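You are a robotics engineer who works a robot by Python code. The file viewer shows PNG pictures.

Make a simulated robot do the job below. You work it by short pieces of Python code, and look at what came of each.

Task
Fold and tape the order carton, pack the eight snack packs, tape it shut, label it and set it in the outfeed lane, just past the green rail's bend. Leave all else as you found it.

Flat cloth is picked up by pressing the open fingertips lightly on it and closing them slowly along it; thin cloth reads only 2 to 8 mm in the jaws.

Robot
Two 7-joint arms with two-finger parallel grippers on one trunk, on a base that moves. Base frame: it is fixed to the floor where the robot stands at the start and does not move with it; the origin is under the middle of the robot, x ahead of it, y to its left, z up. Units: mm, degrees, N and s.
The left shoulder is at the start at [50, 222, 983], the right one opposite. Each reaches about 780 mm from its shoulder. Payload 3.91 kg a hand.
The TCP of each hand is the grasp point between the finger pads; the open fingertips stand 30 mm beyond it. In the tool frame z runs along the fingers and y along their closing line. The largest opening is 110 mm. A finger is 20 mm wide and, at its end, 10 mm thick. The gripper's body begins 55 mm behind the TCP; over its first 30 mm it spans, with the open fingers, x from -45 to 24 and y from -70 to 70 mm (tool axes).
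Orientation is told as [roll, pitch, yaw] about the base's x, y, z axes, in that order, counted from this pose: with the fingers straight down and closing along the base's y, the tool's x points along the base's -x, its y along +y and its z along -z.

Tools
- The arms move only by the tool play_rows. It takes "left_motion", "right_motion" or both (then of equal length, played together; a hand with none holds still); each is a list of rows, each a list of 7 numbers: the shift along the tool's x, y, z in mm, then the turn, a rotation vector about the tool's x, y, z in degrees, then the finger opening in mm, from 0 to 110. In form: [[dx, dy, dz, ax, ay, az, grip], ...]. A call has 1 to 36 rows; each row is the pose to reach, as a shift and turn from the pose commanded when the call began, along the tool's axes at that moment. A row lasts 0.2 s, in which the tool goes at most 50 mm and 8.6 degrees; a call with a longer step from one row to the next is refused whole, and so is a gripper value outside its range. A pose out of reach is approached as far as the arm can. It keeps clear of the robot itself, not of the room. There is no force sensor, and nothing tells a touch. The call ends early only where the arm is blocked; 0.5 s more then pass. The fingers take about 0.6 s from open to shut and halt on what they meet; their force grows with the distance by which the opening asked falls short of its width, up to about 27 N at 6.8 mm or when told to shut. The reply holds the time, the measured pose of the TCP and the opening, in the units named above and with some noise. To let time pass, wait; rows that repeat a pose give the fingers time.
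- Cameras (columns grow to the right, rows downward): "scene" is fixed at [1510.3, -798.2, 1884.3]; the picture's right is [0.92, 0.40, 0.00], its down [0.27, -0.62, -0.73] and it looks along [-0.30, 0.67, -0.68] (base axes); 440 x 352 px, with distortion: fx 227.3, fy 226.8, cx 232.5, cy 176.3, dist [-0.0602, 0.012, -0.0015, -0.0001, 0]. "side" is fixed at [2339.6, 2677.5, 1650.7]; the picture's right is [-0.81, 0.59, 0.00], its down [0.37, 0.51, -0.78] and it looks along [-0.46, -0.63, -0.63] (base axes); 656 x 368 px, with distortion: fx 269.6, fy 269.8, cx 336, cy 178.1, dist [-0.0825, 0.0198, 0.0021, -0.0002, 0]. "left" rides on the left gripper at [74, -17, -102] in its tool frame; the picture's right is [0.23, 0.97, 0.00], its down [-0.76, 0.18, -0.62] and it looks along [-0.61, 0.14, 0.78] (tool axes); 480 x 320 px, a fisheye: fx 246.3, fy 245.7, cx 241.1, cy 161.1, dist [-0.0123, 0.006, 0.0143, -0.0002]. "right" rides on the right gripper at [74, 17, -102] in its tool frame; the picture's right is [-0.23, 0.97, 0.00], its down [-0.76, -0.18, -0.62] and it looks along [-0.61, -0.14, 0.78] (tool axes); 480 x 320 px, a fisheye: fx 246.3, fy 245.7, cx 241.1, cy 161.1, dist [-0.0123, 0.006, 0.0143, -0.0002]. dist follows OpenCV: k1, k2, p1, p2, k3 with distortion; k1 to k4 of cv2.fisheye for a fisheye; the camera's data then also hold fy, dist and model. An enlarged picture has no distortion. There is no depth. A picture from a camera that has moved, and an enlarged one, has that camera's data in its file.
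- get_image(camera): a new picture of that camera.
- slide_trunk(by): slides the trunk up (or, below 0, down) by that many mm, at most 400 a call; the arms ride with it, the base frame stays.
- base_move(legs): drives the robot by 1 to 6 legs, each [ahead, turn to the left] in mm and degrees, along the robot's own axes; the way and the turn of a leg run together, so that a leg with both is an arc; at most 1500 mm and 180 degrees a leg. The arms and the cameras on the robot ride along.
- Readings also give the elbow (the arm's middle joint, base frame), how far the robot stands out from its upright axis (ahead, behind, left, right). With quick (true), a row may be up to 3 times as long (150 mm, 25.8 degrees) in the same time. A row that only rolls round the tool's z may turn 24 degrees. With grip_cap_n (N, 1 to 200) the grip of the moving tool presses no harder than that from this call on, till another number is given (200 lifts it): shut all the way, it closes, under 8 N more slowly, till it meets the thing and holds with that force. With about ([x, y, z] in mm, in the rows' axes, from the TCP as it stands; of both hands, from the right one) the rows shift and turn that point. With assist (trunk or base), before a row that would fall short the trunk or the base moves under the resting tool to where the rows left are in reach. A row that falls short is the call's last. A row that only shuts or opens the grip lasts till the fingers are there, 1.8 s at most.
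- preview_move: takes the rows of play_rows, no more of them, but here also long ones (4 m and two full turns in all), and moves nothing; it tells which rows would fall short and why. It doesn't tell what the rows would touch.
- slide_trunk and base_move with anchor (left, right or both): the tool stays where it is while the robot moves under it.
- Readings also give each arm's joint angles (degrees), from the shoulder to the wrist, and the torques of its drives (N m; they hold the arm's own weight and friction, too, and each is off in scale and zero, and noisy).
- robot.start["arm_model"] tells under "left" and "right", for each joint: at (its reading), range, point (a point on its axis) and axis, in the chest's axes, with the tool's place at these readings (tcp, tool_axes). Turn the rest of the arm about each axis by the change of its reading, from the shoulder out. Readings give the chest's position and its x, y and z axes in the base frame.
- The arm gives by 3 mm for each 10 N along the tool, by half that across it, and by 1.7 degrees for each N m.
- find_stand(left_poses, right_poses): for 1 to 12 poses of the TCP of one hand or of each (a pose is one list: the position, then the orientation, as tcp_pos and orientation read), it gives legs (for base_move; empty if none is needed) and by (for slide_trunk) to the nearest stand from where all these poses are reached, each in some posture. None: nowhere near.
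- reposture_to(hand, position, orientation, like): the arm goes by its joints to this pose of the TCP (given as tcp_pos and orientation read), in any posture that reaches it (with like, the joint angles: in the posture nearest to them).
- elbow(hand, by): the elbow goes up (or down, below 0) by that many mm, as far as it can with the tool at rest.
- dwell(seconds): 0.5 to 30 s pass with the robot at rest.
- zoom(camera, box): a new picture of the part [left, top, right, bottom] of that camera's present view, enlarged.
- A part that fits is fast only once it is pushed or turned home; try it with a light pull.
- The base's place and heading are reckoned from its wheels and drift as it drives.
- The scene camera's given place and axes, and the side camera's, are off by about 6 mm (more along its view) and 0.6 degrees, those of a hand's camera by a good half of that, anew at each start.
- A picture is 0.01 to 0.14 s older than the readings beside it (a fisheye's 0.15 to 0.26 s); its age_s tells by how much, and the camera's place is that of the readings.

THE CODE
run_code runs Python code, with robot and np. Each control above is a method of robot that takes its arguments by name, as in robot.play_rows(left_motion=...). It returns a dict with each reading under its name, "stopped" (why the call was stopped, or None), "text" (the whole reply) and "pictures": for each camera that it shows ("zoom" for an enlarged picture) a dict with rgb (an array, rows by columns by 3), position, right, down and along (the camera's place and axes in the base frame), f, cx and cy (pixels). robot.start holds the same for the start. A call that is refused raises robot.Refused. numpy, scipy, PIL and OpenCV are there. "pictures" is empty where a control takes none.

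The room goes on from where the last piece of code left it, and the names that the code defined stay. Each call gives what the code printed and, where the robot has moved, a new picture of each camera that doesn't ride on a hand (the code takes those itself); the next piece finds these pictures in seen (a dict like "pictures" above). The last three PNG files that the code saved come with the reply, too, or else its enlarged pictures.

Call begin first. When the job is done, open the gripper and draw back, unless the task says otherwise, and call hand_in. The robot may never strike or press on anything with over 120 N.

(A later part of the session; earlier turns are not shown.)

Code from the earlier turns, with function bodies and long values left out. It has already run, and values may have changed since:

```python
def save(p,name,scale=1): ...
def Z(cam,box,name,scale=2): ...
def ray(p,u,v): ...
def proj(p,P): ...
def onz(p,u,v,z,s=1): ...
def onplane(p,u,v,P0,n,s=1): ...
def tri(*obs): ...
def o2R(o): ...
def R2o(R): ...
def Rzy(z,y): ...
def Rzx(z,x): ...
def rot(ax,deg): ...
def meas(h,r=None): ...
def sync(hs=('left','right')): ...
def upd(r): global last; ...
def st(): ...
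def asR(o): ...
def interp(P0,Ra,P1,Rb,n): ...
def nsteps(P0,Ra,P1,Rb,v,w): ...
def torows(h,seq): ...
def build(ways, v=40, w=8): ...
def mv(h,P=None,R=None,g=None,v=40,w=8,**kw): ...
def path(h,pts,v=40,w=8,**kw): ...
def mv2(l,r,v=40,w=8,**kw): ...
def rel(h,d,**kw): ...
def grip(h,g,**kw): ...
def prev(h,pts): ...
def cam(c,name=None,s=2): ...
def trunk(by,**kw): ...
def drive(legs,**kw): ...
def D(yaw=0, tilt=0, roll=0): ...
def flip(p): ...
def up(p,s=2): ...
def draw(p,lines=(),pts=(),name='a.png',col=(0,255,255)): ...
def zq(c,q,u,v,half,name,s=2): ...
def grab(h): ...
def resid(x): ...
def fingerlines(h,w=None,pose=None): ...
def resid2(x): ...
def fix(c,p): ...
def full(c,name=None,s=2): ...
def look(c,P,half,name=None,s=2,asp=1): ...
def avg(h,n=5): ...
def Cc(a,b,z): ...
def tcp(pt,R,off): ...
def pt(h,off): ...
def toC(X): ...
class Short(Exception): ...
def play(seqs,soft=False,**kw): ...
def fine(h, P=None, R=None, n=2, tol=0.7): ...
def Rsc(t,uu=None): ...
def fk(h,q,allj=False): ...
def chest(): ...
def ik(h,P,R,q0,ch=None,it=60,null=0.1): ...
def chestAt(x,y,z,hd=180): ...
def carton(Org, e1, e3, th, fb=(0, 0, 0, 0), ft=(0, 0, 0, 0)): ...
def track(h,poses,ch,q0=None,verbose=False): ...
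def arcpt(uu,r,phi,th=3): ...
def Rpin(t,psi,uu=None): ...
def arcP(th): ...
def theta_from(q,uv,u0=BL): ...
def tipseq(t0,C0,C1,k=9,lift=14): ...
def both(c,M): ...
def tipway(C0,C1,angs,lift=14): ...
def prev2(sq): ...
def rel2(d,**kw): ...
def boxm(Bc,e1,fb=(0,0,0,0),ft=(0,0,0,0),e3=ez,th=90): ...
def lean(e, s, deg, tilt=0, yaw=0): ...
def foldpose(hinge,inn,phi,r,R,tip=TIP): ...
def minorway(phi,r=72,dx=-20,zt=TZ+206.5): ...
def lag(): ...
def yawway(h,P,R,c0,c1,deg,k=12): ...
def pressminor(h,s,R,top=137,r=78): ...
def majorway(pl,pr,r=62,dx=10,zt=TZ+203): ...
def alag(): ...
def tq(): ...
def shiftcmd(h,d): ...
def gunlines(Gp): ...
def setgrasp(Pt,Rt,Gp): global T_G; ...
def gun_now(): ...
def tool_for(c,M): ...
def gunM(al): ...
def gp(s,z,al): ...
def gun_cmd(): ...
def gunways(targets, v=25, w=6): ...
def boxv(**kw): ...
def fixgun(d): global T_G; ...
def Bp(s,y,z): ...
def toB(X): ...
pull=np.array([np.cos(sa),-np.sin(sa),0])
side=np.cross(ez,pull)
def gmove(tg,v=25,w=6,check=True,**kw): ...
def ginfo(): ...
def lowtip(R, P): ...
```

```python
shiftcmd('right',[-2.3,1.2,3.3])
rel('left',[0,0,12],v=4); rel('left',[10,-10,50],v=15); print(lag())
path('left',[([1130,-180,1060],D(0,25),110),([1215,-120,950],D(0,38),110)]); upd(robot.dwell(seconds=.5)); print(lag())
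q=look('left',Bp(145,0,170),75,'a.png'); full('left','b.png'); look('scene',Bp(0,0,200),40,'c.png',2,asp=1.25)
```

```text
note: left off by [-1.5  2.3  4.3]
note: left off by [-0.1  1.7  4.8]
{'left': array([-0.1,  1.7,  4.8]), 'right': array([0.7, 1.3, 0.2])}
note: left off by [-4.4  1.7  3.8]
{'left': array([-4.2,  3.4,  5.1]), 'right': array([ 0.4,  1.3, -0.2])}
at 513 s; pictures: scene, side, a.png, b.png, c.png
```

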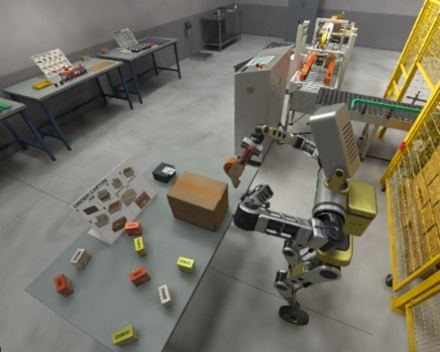

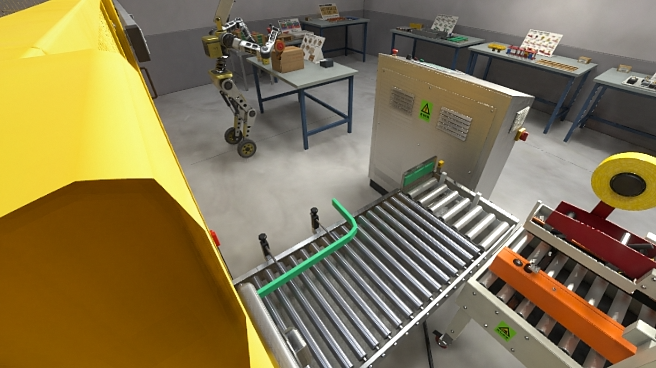

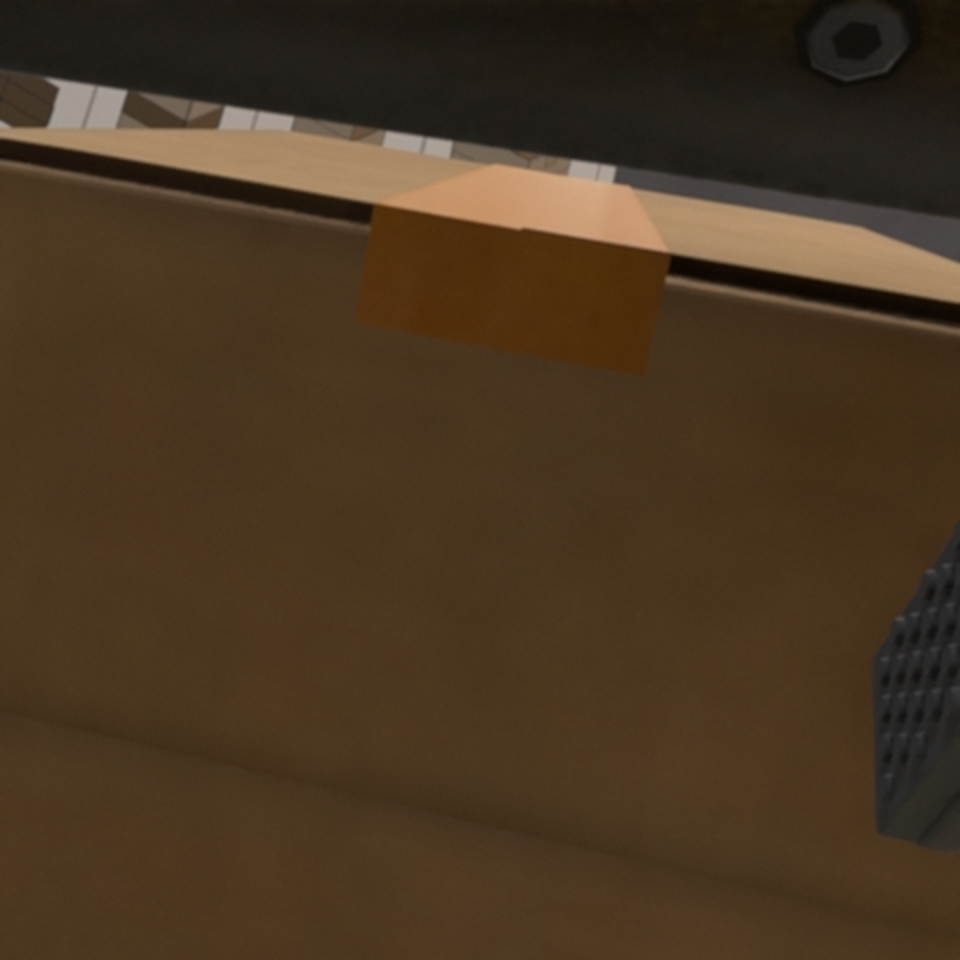

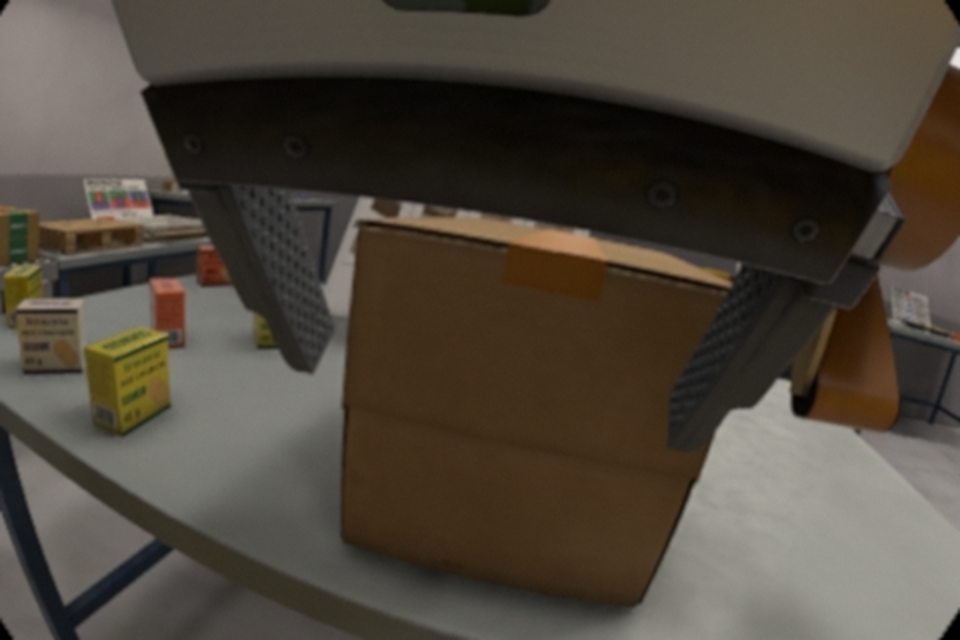

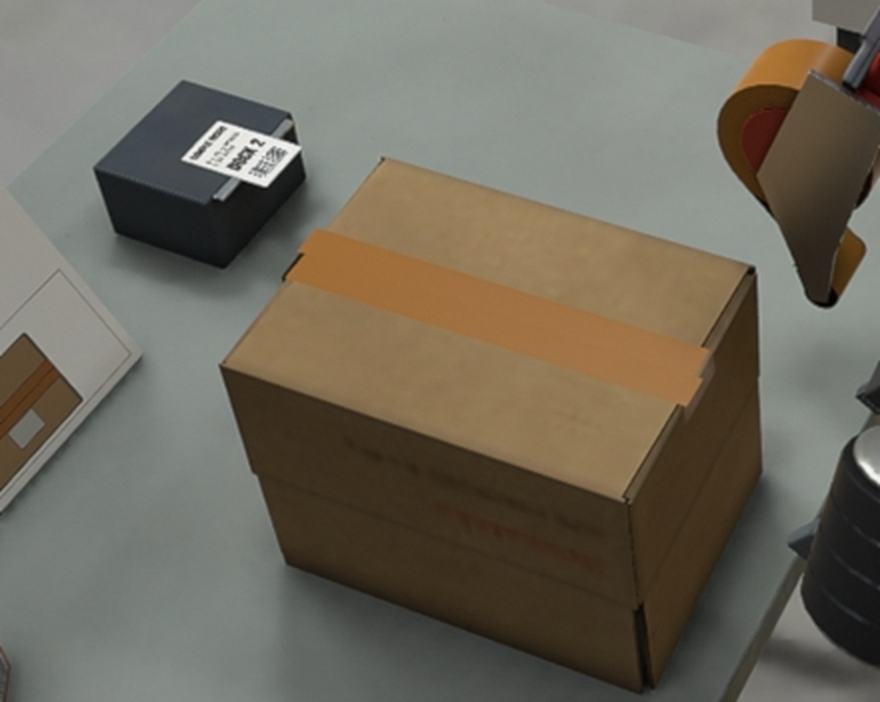

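```python
shiftcmd('left',[-2,2.2,4.8])
print([toB(onplane(q,*uv,Bp(143.5,0,0),pull)) for uv in[(375,205),(670,253),(357,320),(643,375),(0,712),(960,930)]])
RK2=lean(side,-1,25,35,-3)
sq=[tool_for(Bp(s,0,z),gunM(al)) for s,z,al in[(110,235,25),(110,220,25),(140,220,18),(155,205,10),(155,150,10),(158,145,50)]]
for bx in (1690,1720,1750):
  for bz in (1100,1165,1230):
    print(bx,bz,track('right',sq,chestAt(bx,-88,bz))[0],track('left',[(lowtip(RK2,Bp(70,-72,208)),RK2)],chestAt(bx,-88,bz))[0])
st()
```

```text
[array([143.5, -19.2, 208.9]), array([143.5,  26.5, 209.4]), array([143.5, -18.9, 190.5]), array([143.5,  26.4, 190.4]), array([143.5, -71. , 108.5]), array([143.5,  92.4, 112.8])]
1690 1100 [0.  6.6] [ 0.  46.5]
1690 1165 [ 0.  11.1] [ 0.  43.4]
1690 1230 [ 0.  17.5] [ 0.  40.6]
1720 1100 [ 0.  12.6] [ 0.  44.6]
1720 1165 [ 0.  16.8] [ 0.  44.6]
1720 1230 [ 0.  23.5] [ 0.  42.9]
1750 1100 [ 0.  18.9] [ 0. 37.]
1750 1165 [ 0.  22.8] [ 0.  37.2]
1750 1230 [ 0.  29.6] [ 0.  34.5]
left [1210.8 -116.6  955.1] [  -0.9  -38.5 -179.5] w 109.9 q [ 105.5   15.3 -118.9  117.    52.1  -71.5  113.7] elb [1321.6 -373.6 1241.4]
right [1169.9   44.5 1127.1] [ 33.6  50.4 114.2] w 22.0 q [ 62.   51.1 -41.  104.2 105.8 -67.6 126.8] elb [1417.2  357.3 1093.9]
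t 512.9 base [1650.2, -86.0, -179.4] chest [1650.7, -86.8, 1171.1] trunk [-414.0, 69.0] out [524.0, 293.0, 348.0, 520.0]
at 513 s; pictures: none, as the robot has not moved
```

```python
drive([[-80,0]])
mv('left',[1230,-260,1040],D(-30,35),110)
gmove([(215,60,250,45),(130,0,250,25)],v=20); upd(robot.dwell(seconds=.5)); ginfo(); st()
v1=look('left',Bp(130,0,225),70); draw(v1,gunlines(gun_now())+[[Bp(-140,-19,209),Bp(143.5,-19,209),Bp(143.5,26.5,209),Bp(-140,26.5,209)]],name='a.png')
```

```text
[1729.4, -86.6, -179.4]
roller [130.5  -1.2 249.1] cmd [130.  -0. 250.] alpha 25.1 w 22.0 L [ 269.  -142.1  251.9] q [ 59.  34. -55. 119.  47. -43. 136.]
left [1230.1 -261.6 1041.7] [  0.  -35.1 150.2] w 109.9 q [ 121.    51.  -123.3  113.2   84.7  -44.5   34.8] elb [1507.  -530.5 1265.6]
right [1252.3 -112.2 1121.9] [ 75.3  20.3 140. ] w 22.0 q [ 59.1  33.8 -55.2 118.7  46.9 -43.3 135.8] elb [1448.8  285.8 1046.6]
t 519.5 base [1729.8, -86.6, -179.4] chest [1728.8, -85.9, 1171.6] trunk [-413.0, 69.0] out [554.0, 293.0, 515.0, 444.0]
at 519 s; pictures: scene, side, a.png
```

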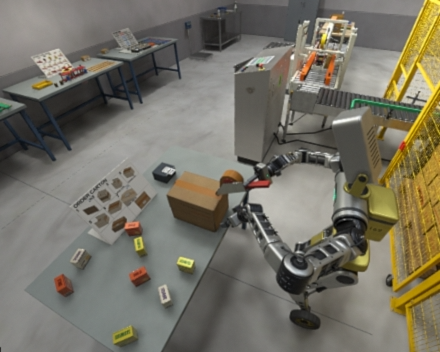

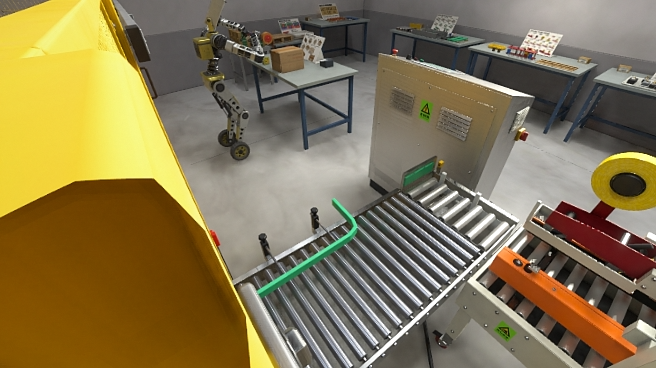

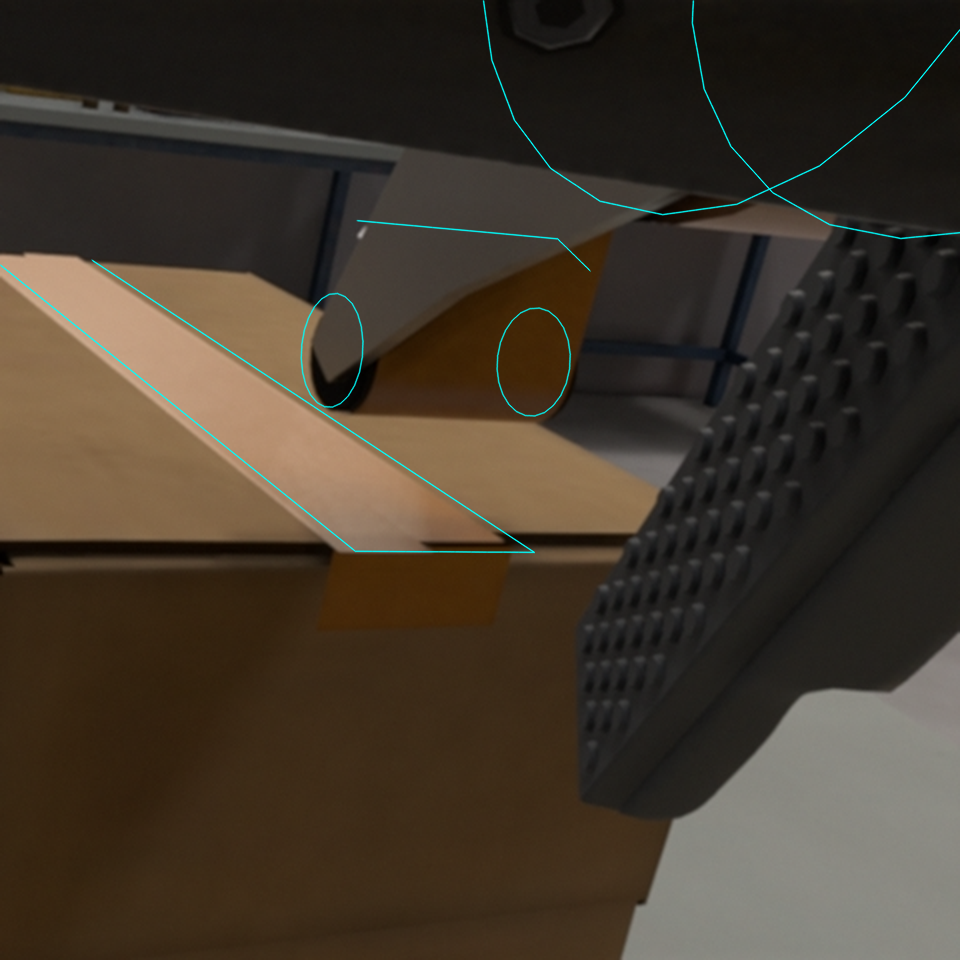

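```python
mv('left',[1130,-290,1050],D(-70,25),110); upd(robot.dwell(seconds=.5)); ginfo()
v2=look('left',Bp(130,0,225),70); draw(v2,gunlines(gun_now())+[[Bp(-140,-19,209),Bp(143.5,-19,209),Bp(143.5,26.5,209),Bp(-140,26.5,209)]],name='a.png')
```

```text
roller [130.5  -2.4 250.6] cmd [130.  -0. 250.] alpha 25.1 w 22.0 L [ 178.1 -177.3  260.7] q [ 59.  34. -55. 119.  47. -43. 136.]
at 522 s; pictures: scene, side, a.png
```

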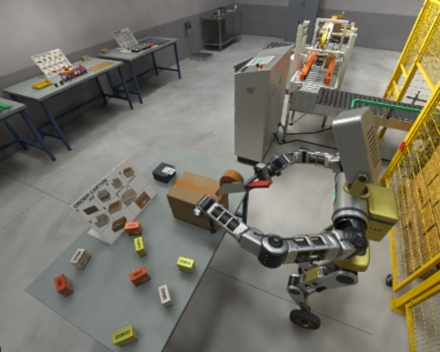

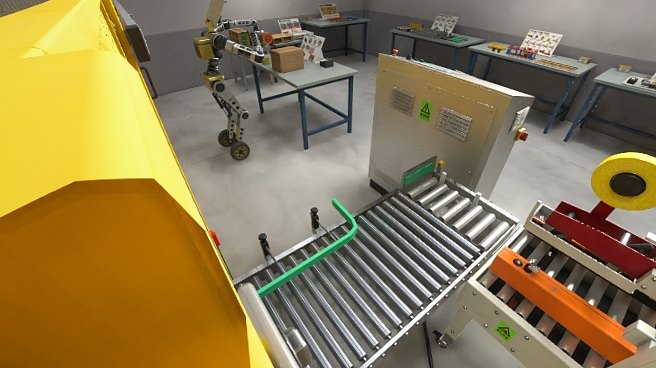

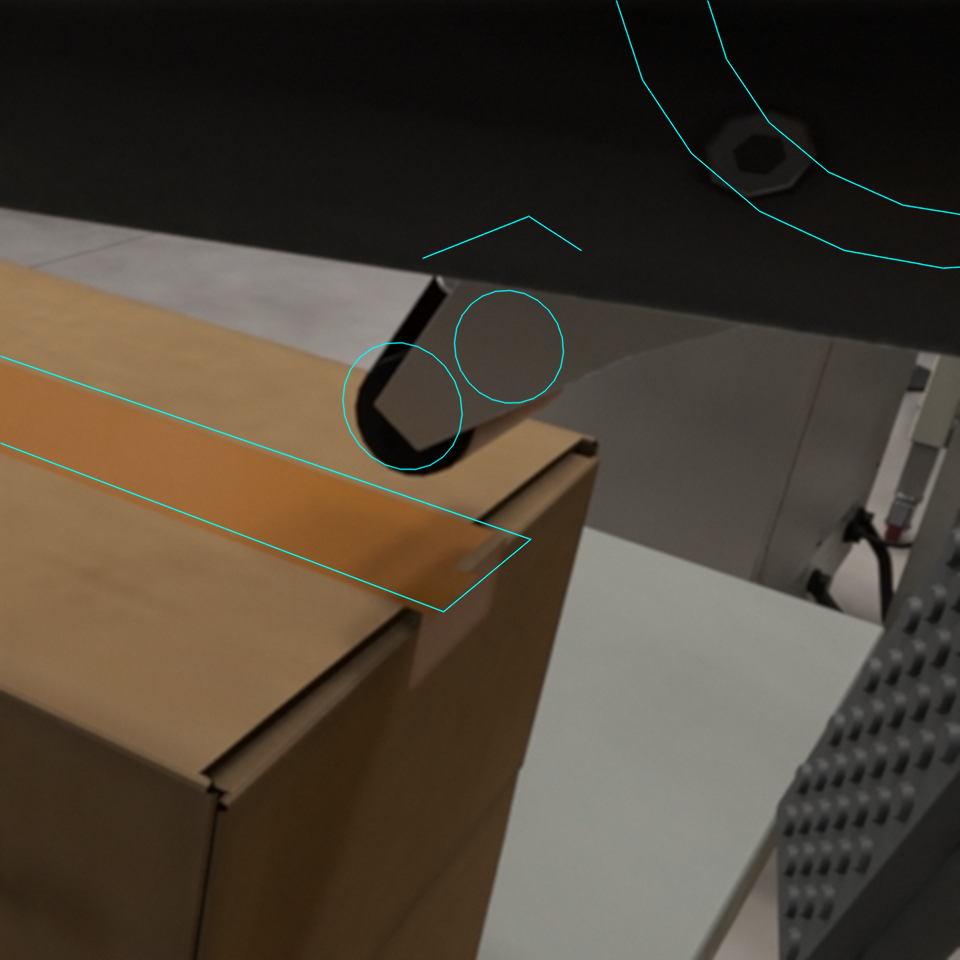

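```python
st(); ginfo()
```

```text
left [1131.  -291.3 1051.6] [  0.  -24.9 110.1] w 109.9 q [ 103.5   34.4 -105.9   60.1  122.3  -71.7  -49.6] elb [1433.7 -461.3 1227.2]
right [1252.3 -113.4 1123.4] [ 75.3  20.3 140. ] w 22.0 q [ 59.1  33.8 -55.2 118.7  46.9 -43.3 135.8] elb [1450.9  286.3 1052. ]
t 521.6 base [1729.8, -86.6, -179.4] chest [1728.8, -86.0, 1171.6] trunk [-413.0, 69.0] out [669.0, 293.0, 441.0, 444.0]
roller [130.5  -2.4 250.6] cmd [130.  -0. 250.] alpha 25.1 w 22.0 L [ 178.1 -177.3  260.7] q [ 59.  34. -55. 119.  47. -43. 136.]
at 522 s; pictures: none, as the robot has not moved
```

```python
a=look('left',Bp(140,0,200),80,'a.png',2,asp=1.4)
b=look('side',Bp(100,0,200),24,'b.png',1.5,asp=1.7)
c=full('right','c.png',2)
```

```text
at 522 s; pictures: a.png, b.png, c.png
```

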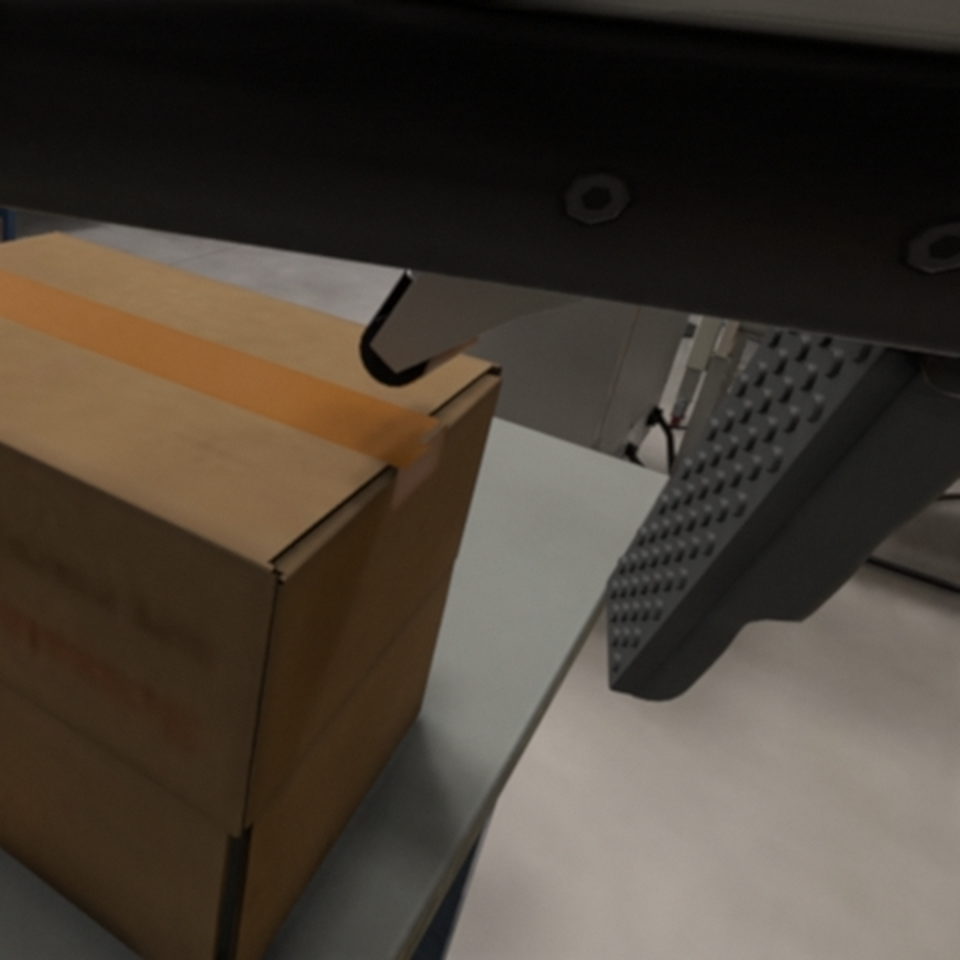

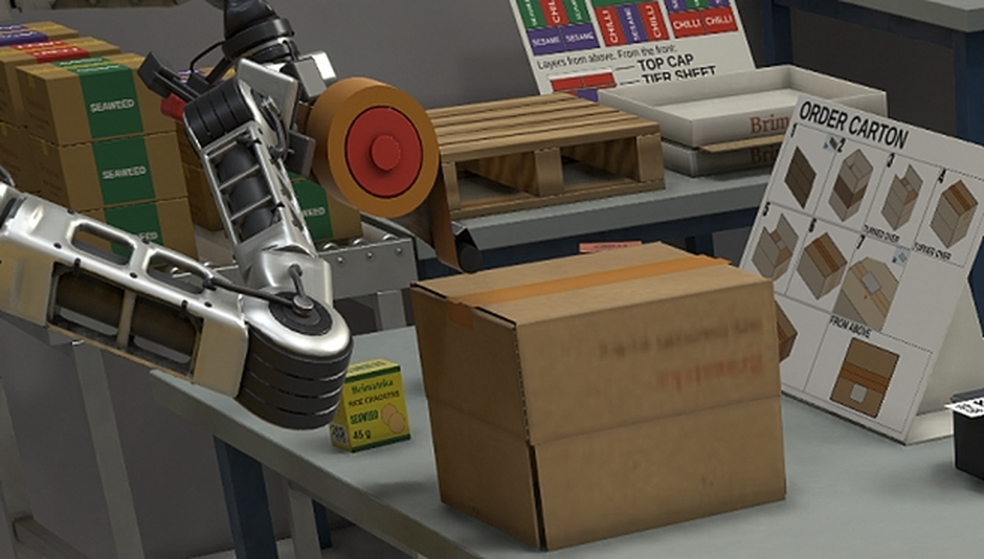

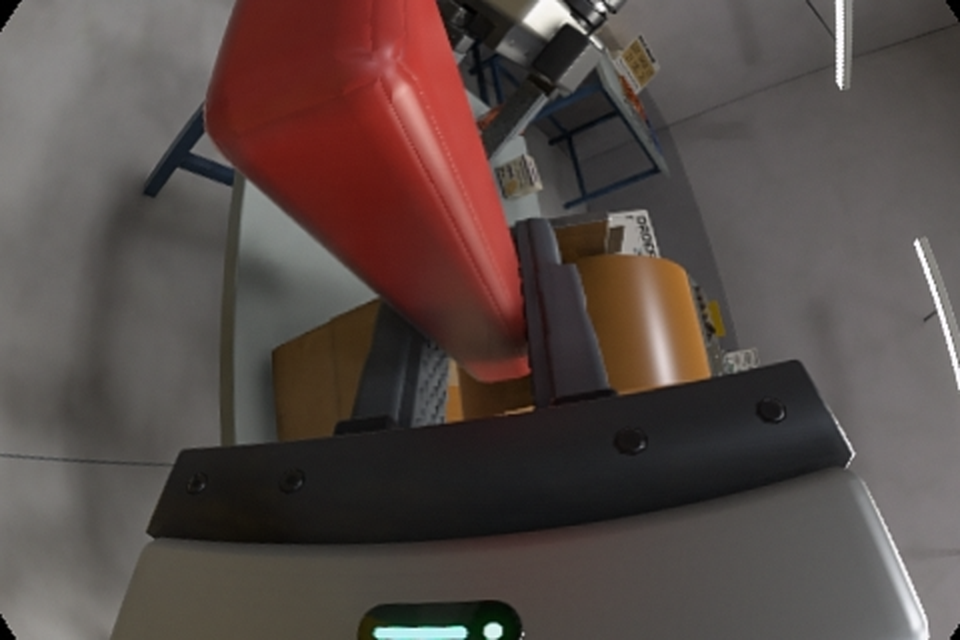

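```python
RK2=lean(side,-1,25,35,-3)
pts=[(lowtip(RK2,Bp(70,-90,290)),RK2,0),(lowtip(RK2,Bp(70,-72,225)),RK2,0)]
print(prev('left',pts))
path('left',pts)
mv('left',lowtip(RK2,Bp(70,-72,201)),v=10)
st(); lag()
gmove([(105,1,235,25)])
ginfo()
a=full('left','a.png',2)
b=look('side',Bp(100,0,200),24,'b.png',1.5,asp=1.7)
```

```text
every row is in reach
{'stopped': None, 'text': 'every row is in reach', 'every row is in reach': '', 'pictures': {}}
note: left off by [ 0.5 -2.7  5.4]
left [1036.2 -183.3  998.2] [ -29.7  -31.7 -166.6] w 0.0 q [  99.5   16.1 -121.2   52.6  120.7  -31.6   31.2] elb [1392.9 -378.7 1210.9]
right [1251.8 -112.2 1124.5] [ 75.3  20.2 140.1] w 22.0 q [ 59.   33.8 -55.2 118.7  46.8 -43.2 135.8] elb [1449.   285.9 1052.5]
t 525.2 base [1729.8, -86.6, -179.4] chest [1729.0, -85.1, 1171.2] trunk [-413.0, 69.0] out [719.0, 293.0, 362.0, 444.0]
roller [105.7  -0.1 234. ] cmd [105.   1. 235.] alpha 25.2 w 22.0 L [ 70.5 -64.3 211.1] q [ 59.  34. -57. 113.  50. -39. 130.]
at 526 s; pictures: scene, side, a.png, b.png
```

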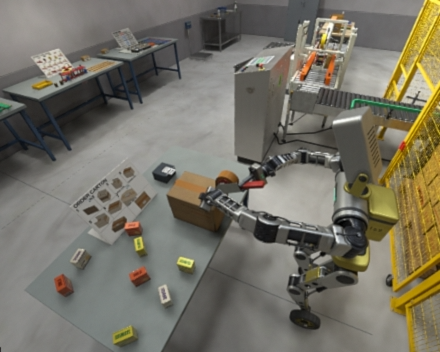

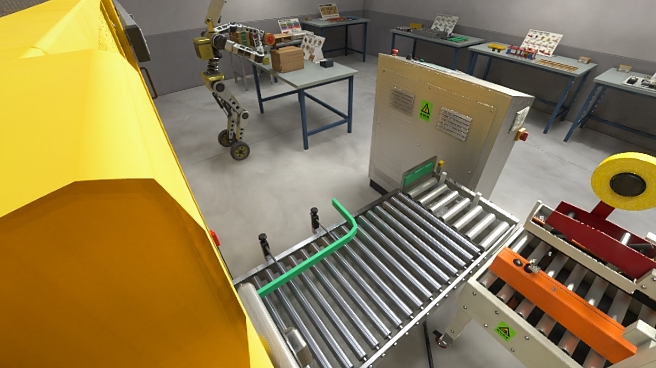

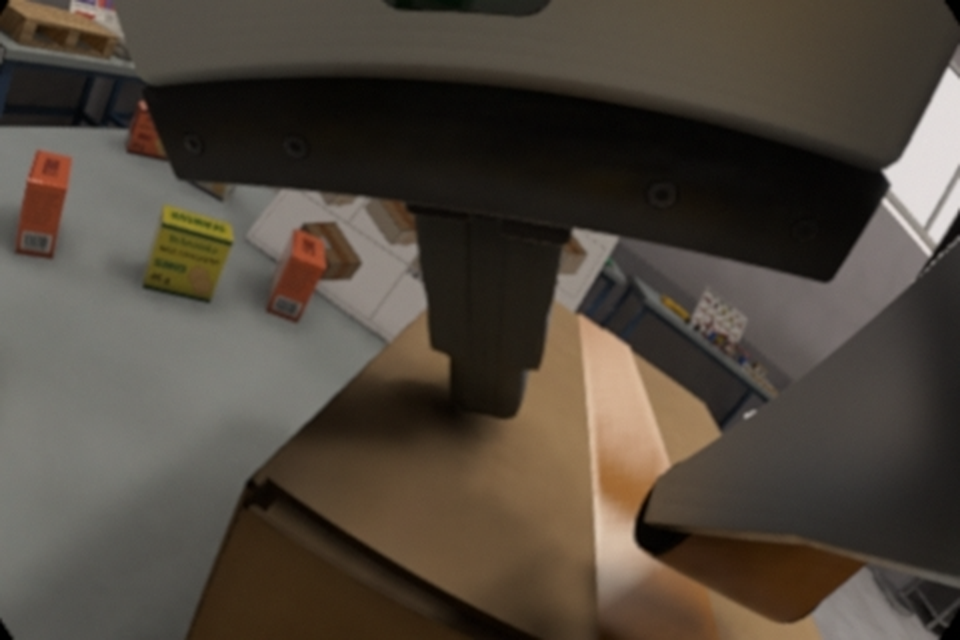

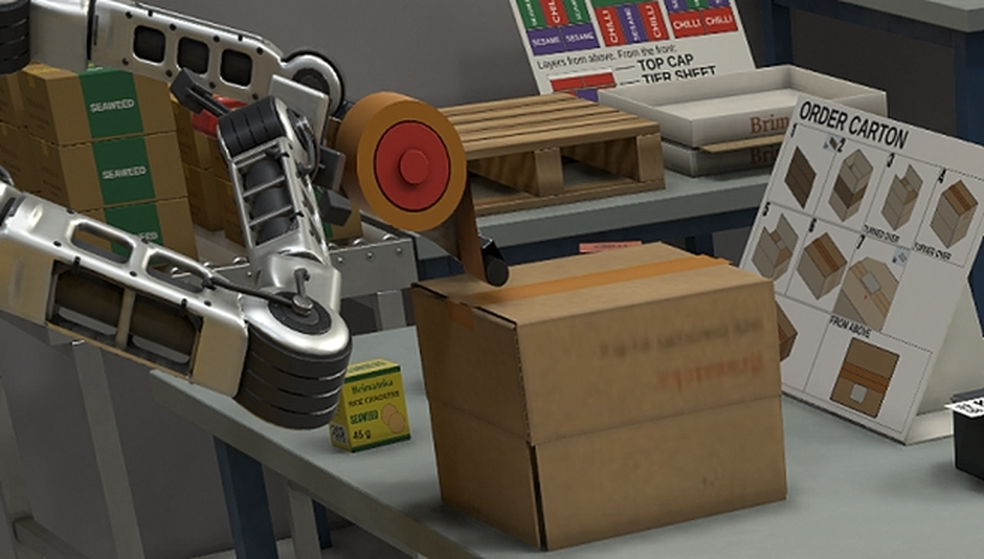

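```python
gmove([(105,1.5,222,25)],v=8); ginfo()
gmove([(105,1.5,215.5,25)],v=4); ginfo()
gmove([(120,1.5,215,22),(133,1.5,215,19)],v=8); ginfo()
a=look('left',Bp(135,0,208),70,'a.png',2,asp=1.4)
b=look('side',Bp(120,0,200),14,'b.png',1.5,asp=1.7)
```

```text
roller [104.2   0.3 221.2] cmd [105.    1.5 222. ] alpha 25.2 w 22.0 L [ 70.5 -64.3 211.1] q [ 57.  34. -57. 112.  49. -37. 130.]
roller [104.1   1.3 220.2] cmd [105.    1.5 215.5] alpha 24.2 w 22.0 L [ 70.5 -64.3 211.2] q [ 56.  34. -57. 113.  48. -36. 129.]
roller [132.8   1.3 218.8] cmd [133.    1.5 215. ] alpha 18.2 w 22.0 L [ 70.5 -64.3 211.3] q [ 48.  35. -56. 121.  33. -36. 134.]
at 529 s; pictures: scene, side, a.png, b.png
```

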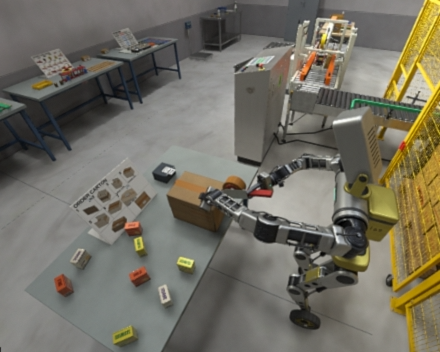

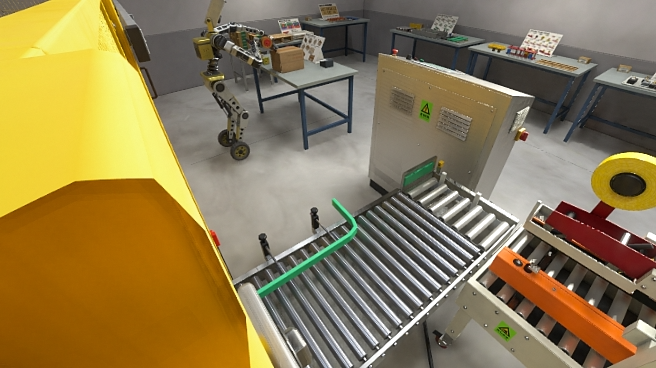

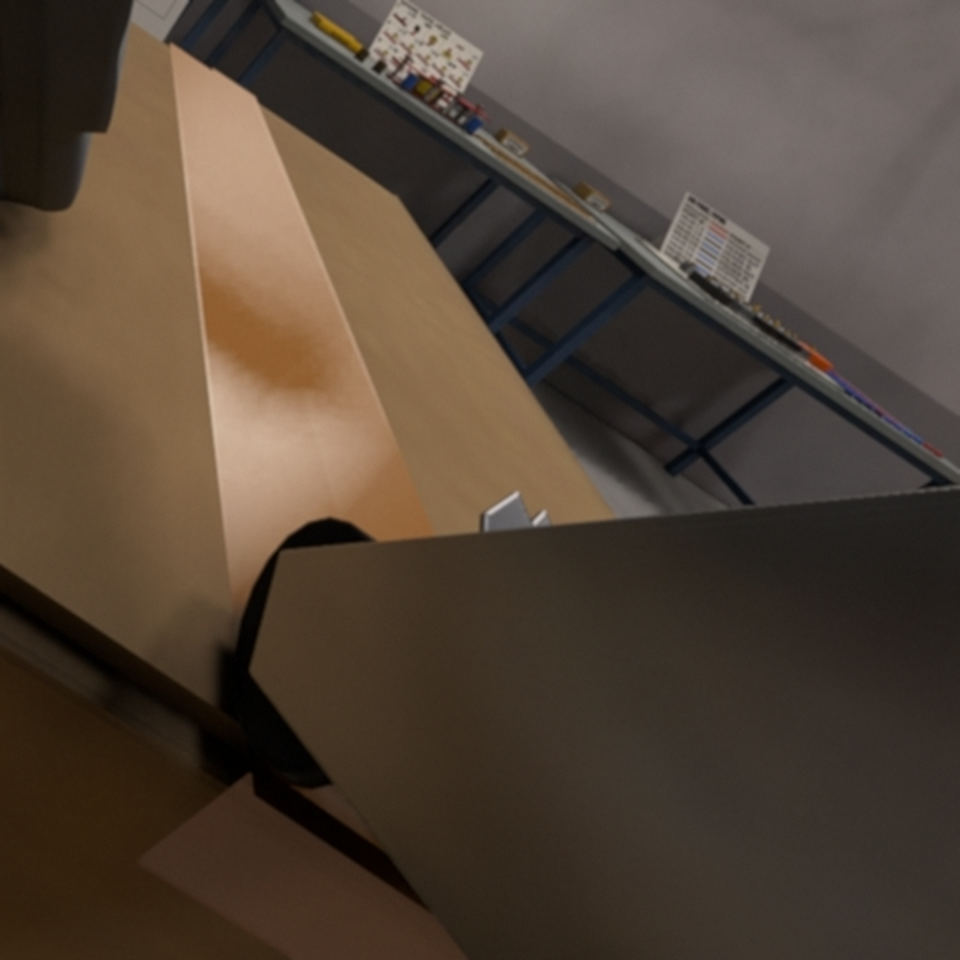

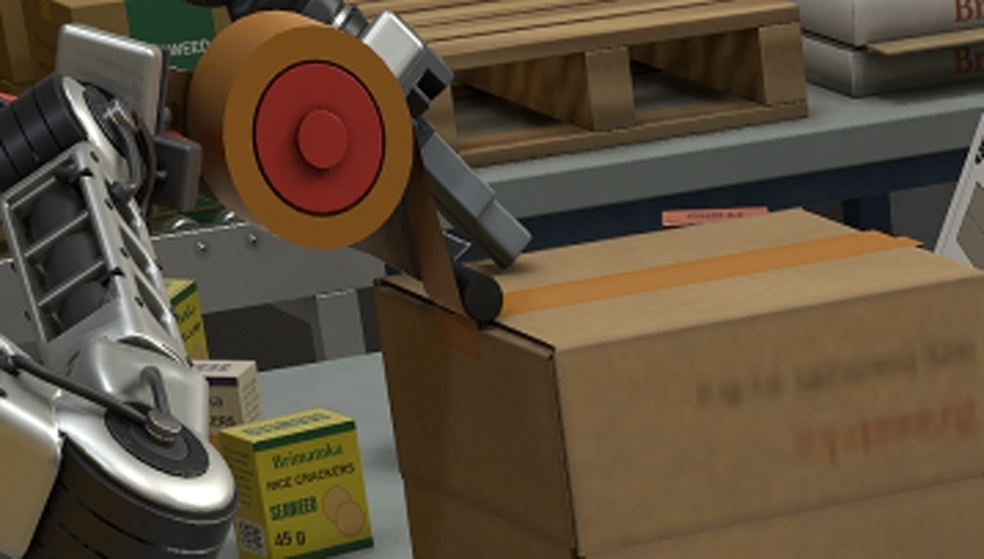

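```python
gmove([(138,1.5,213.5,17),(142,1.5,210,15)],v=4); ginfo()
gmove([(144.5,1.5,205,13),(144.5,1.5,198,11)],v=4); ginfo()
gmove([(144.5,1.5,190,10)],v=4); ginfo()
a=look('left',Bp(138,0,190),70,'a.png',2,asp=1.4)
b=look('side',Bp(120,0,190),14,'b.png',1.5,asp=1.7)
```

```text
roller [145.5   1.2 211.4] cmd [142.    1.5 210. ] alpha 15.3 w 22.0 L [ 69.9 -64.5 211.2] q [ 42.  35. -56. 124.  25. -34. 133.]
roller [149.8   0.2 189.6] cmd [144.5   1.5 198. ] alpha 13.0 w 22.0 L [ 69.  -62.7 211.9] q [ 36.  35. -56. 123.  20. -30. 131.]
roller [149.5   1.  181.8] cmd [144.5   1.5 190. ] alpha 12.1 w 22.0 L [ 68.8 -62.8 212. ] q [ 33.  35. -56. 122.  17. -28. 130.]
at 533 s; pictures: scene, side, a.png, b.png
```

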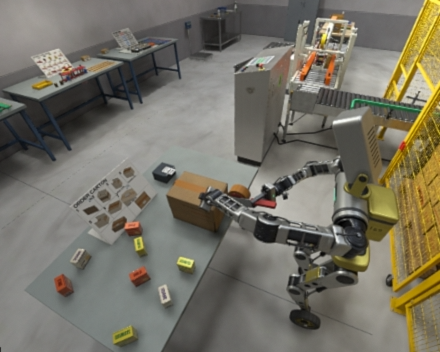

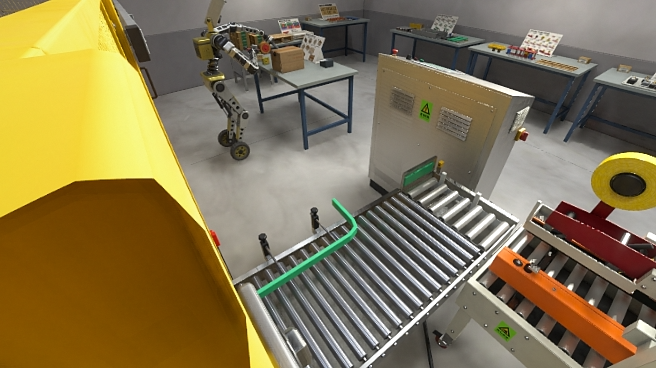

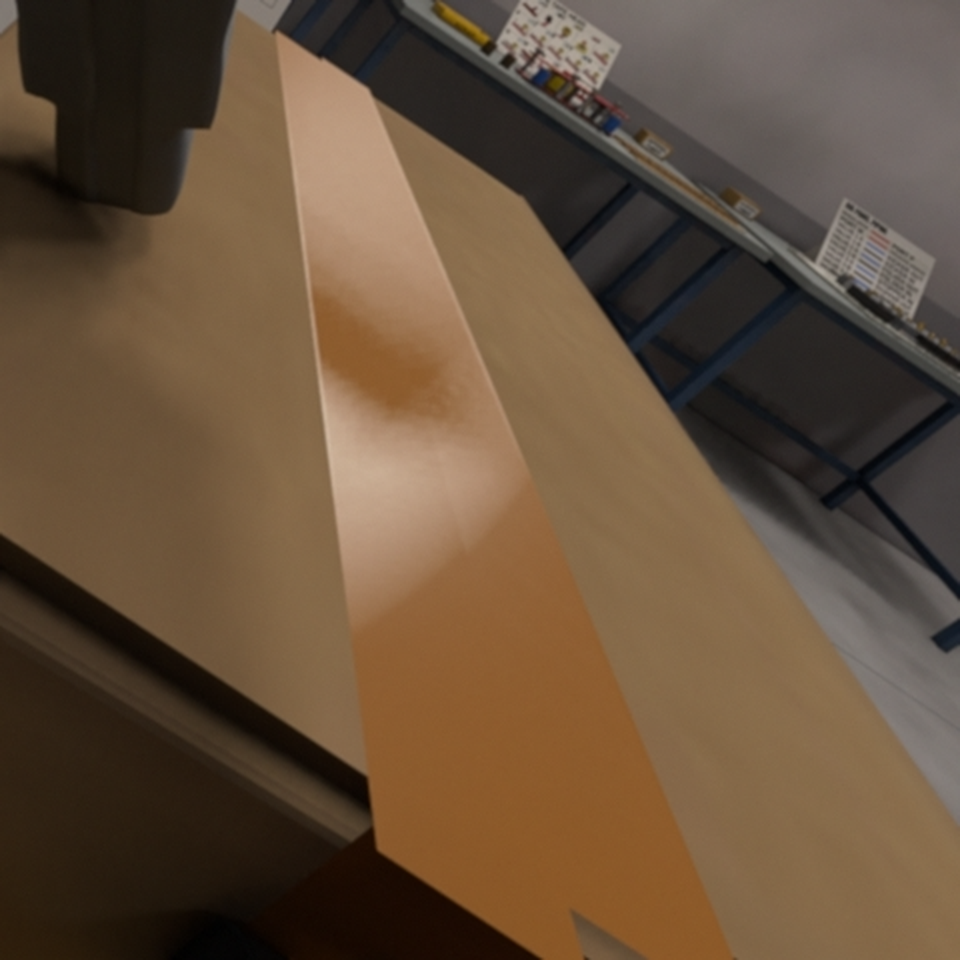

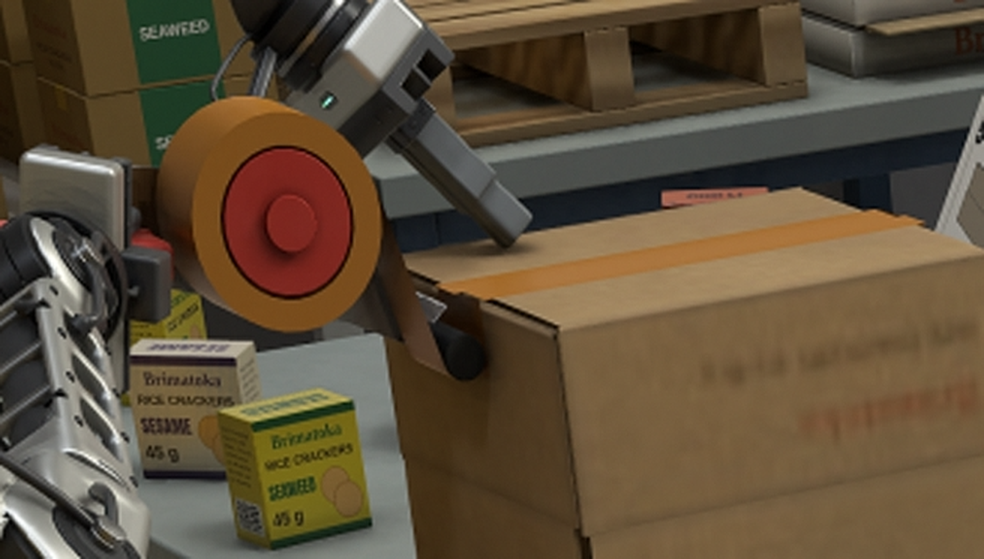

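```python
gmove([(146.3,1.5,175,10)],v=5); ginfo()
gmove([(146.3,1.5,158,10)],v=5); ginfo()
b=look('side',Bp(120,0,170),14,'b.png',1.5,asp=1.7)
gmove([(146.3,1.5,140,10)],v=5); ginfo()
c=look('side',Bp(120,0,170),14,'c.png',1.5,asp=1.7)
```

```text
roller [148.9   0.9 168.7] cmd [146.3   1.5 175. ] alpha 11.6 w 22.0 L [ 68.8 -62.7 211.9] q [ 31.  34. -56. 121.  16. -26. 129.]
roller [147.9   0.7 153.7] cmd [146.3   1.5 158. ] alpha 11.4 w 22.0 L [ 68.8 -62.7 211.9] q [ 29.  34. -56. 119.  13. -23. 129.]
roller [148.5  -0.4 134.7] cmd [146.3   1.5 140. ] alpha 11.4 w 22.0 L [ 68.8 -62.7 211.9] q [ 27.  34. -56. 117.  12. -20. 128.]
at 536 s; pictures: scene, side, b.png, c.png
```

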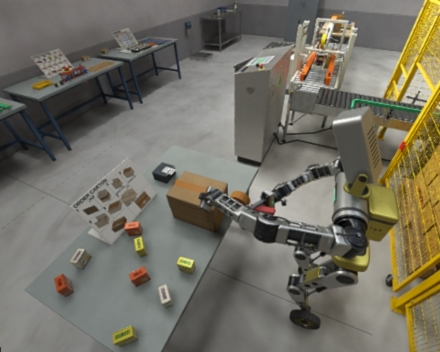

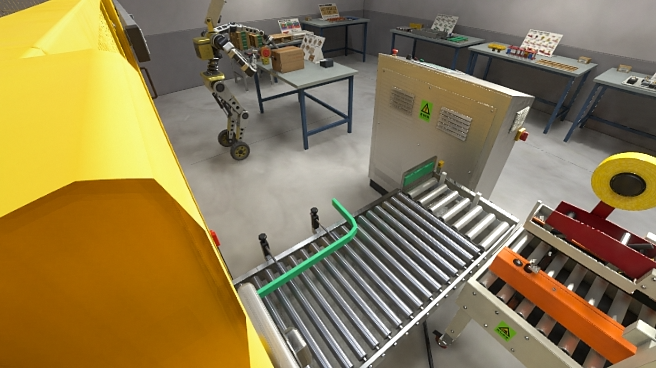

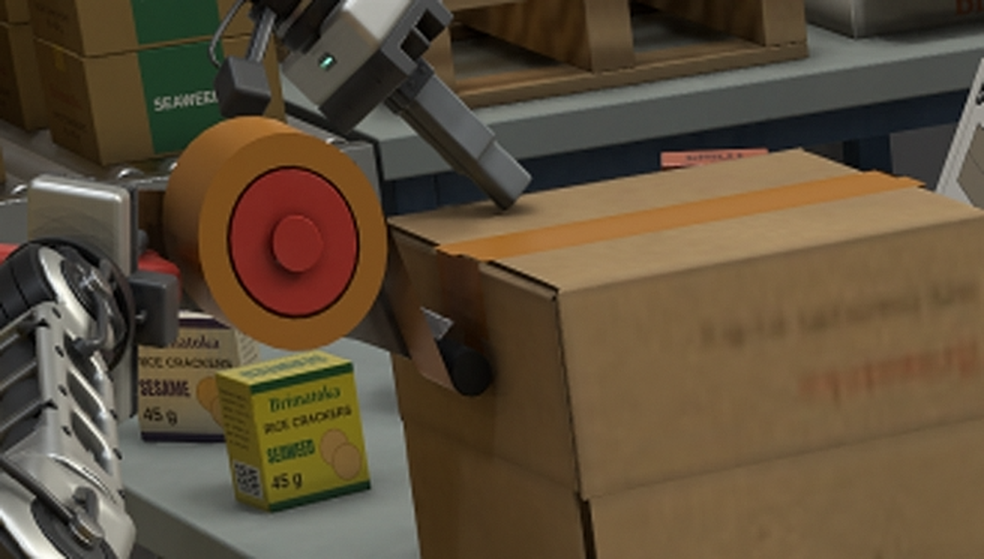

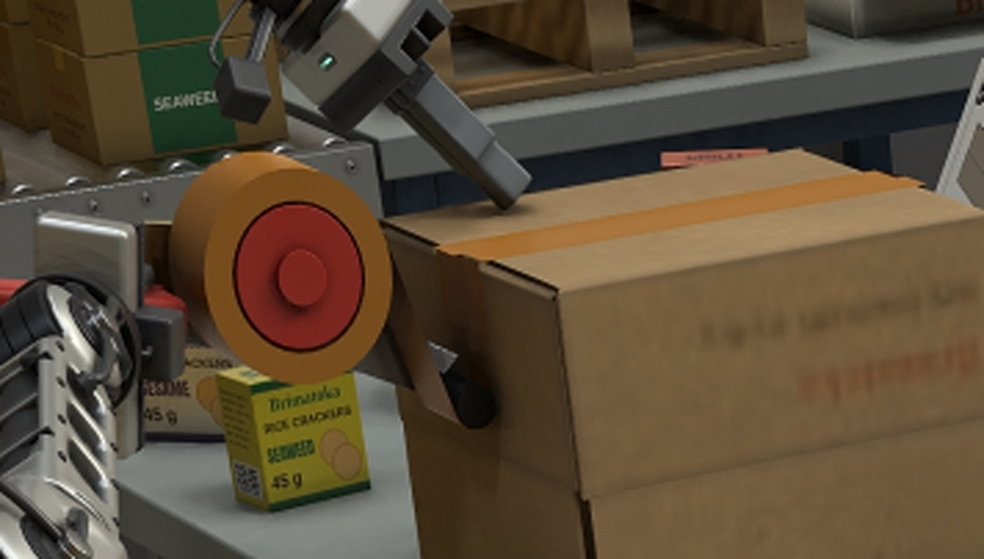

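```python
gmove([(146.5,1.5,138,22)],v=10,w=3); ginfo()
gmove([(146,1.5,138,36)],v=10,w=3); ginfo()
b=look('side',Bp(130,0,190),16,'b.png',1.5,asp=1.7)
gmove([(146,1.5,138,46)],v=10,w=2); ginfo()
c=look('side',Bp(130,0,190),16,'c.png',1.5,asp=1.7)
```

```text
roller [149.2   1.2 135.7] cmd [146.5   1.5 138. ] alpha 22.8 w 22.0 L [ 68.8 -62.7 211.9] q [ 40.  36. -59. 118.  28. -30. 134.]
roller [149.2   0.5 136.7] cmd [146.    1.5 138. ] alpha 36.5 w 22.0 L [ 68.9 -62.6 211.9] q [ 55.  36. -62. 113.  51. -36. 136.]
roller [149.    0.2 138.6] cmd [146.    1.5 138. ] alpha 46.4 w 22.0 L [ 68.9 -62.6 211.8] q [ 63.  33. -61. 105.  68. -42. 133.]
at 540 s; pictures: scene, side, b.png, c.png
```

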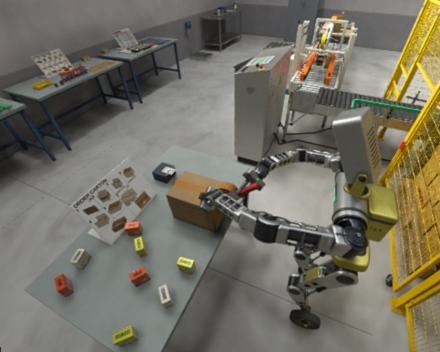

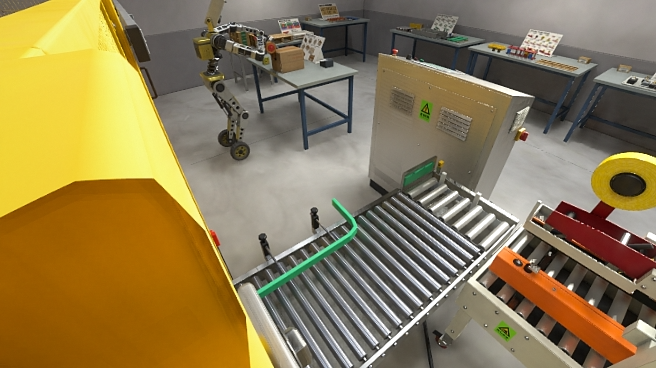

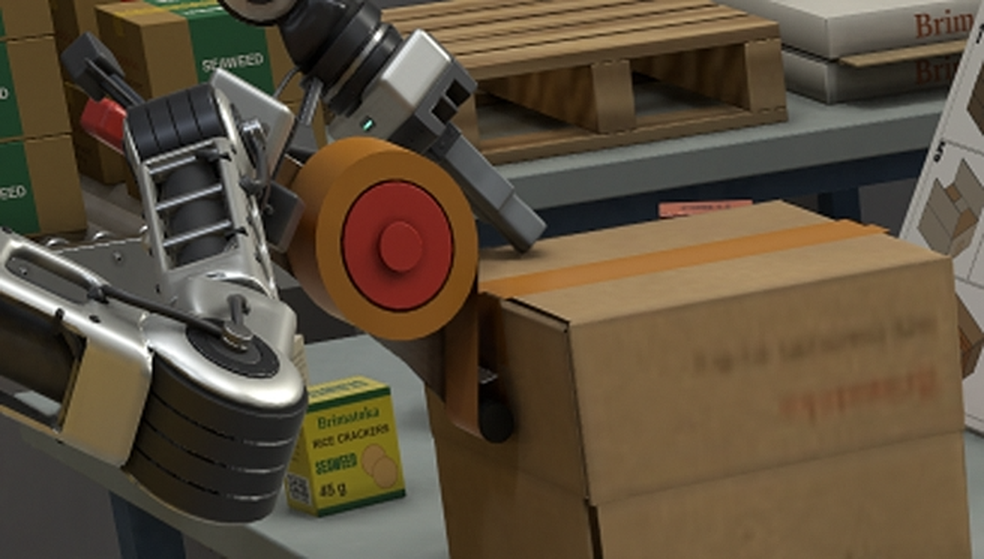

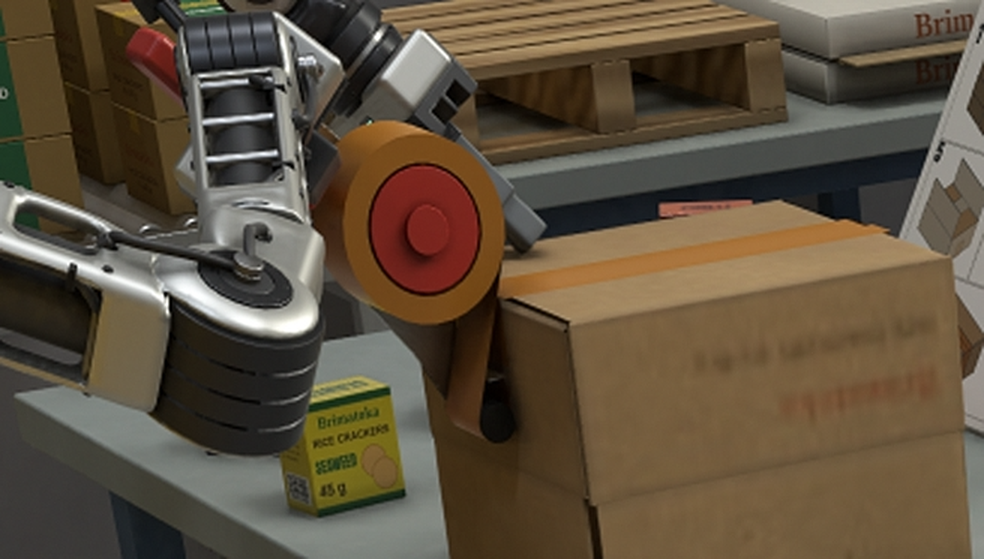

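```python
gmove([(146,1.5,138,51)],v=10,w=1.5); ginfo()
gmove([(158,1.5,138,51)],v=4,w=1.5); ginfo()
b=look('side',Bp(130,0,190),16,'b.png',1.5,asp=1.7)
gmove([(195,1.5,140,45)],v=10,w=2); ginfo()
c=look('side',Bp(130,0,190),16,'c.png',1.5,asp=1.7)
```

```text
roller [150.4   0.3 139.5] cmd [146.    1.5 138. ] alpha 51.4 w 22.0 L [ 67.6 -63.1 211.5] q [ 65.  32. -60. 100.  76. -45. 131.]
roller [159.7   1.8 137. ] cmd [158.    1.5 138. ] alpha 51.1 w 22.0 L [ 67.8 -63.1 211.2] q [ 64.  32. -60. 103.  73. -45. 134.]
roller [196.8   1.4 141.1] cmd [195.    1.5 140. ] alpha 45.3 w 22.0 L [ 68.1 -62.8 211.2] q [ 59.  36. -61. 117.  57. -44. 144.]
at 543 s; pictures: scene, side, b.png, c.png
```

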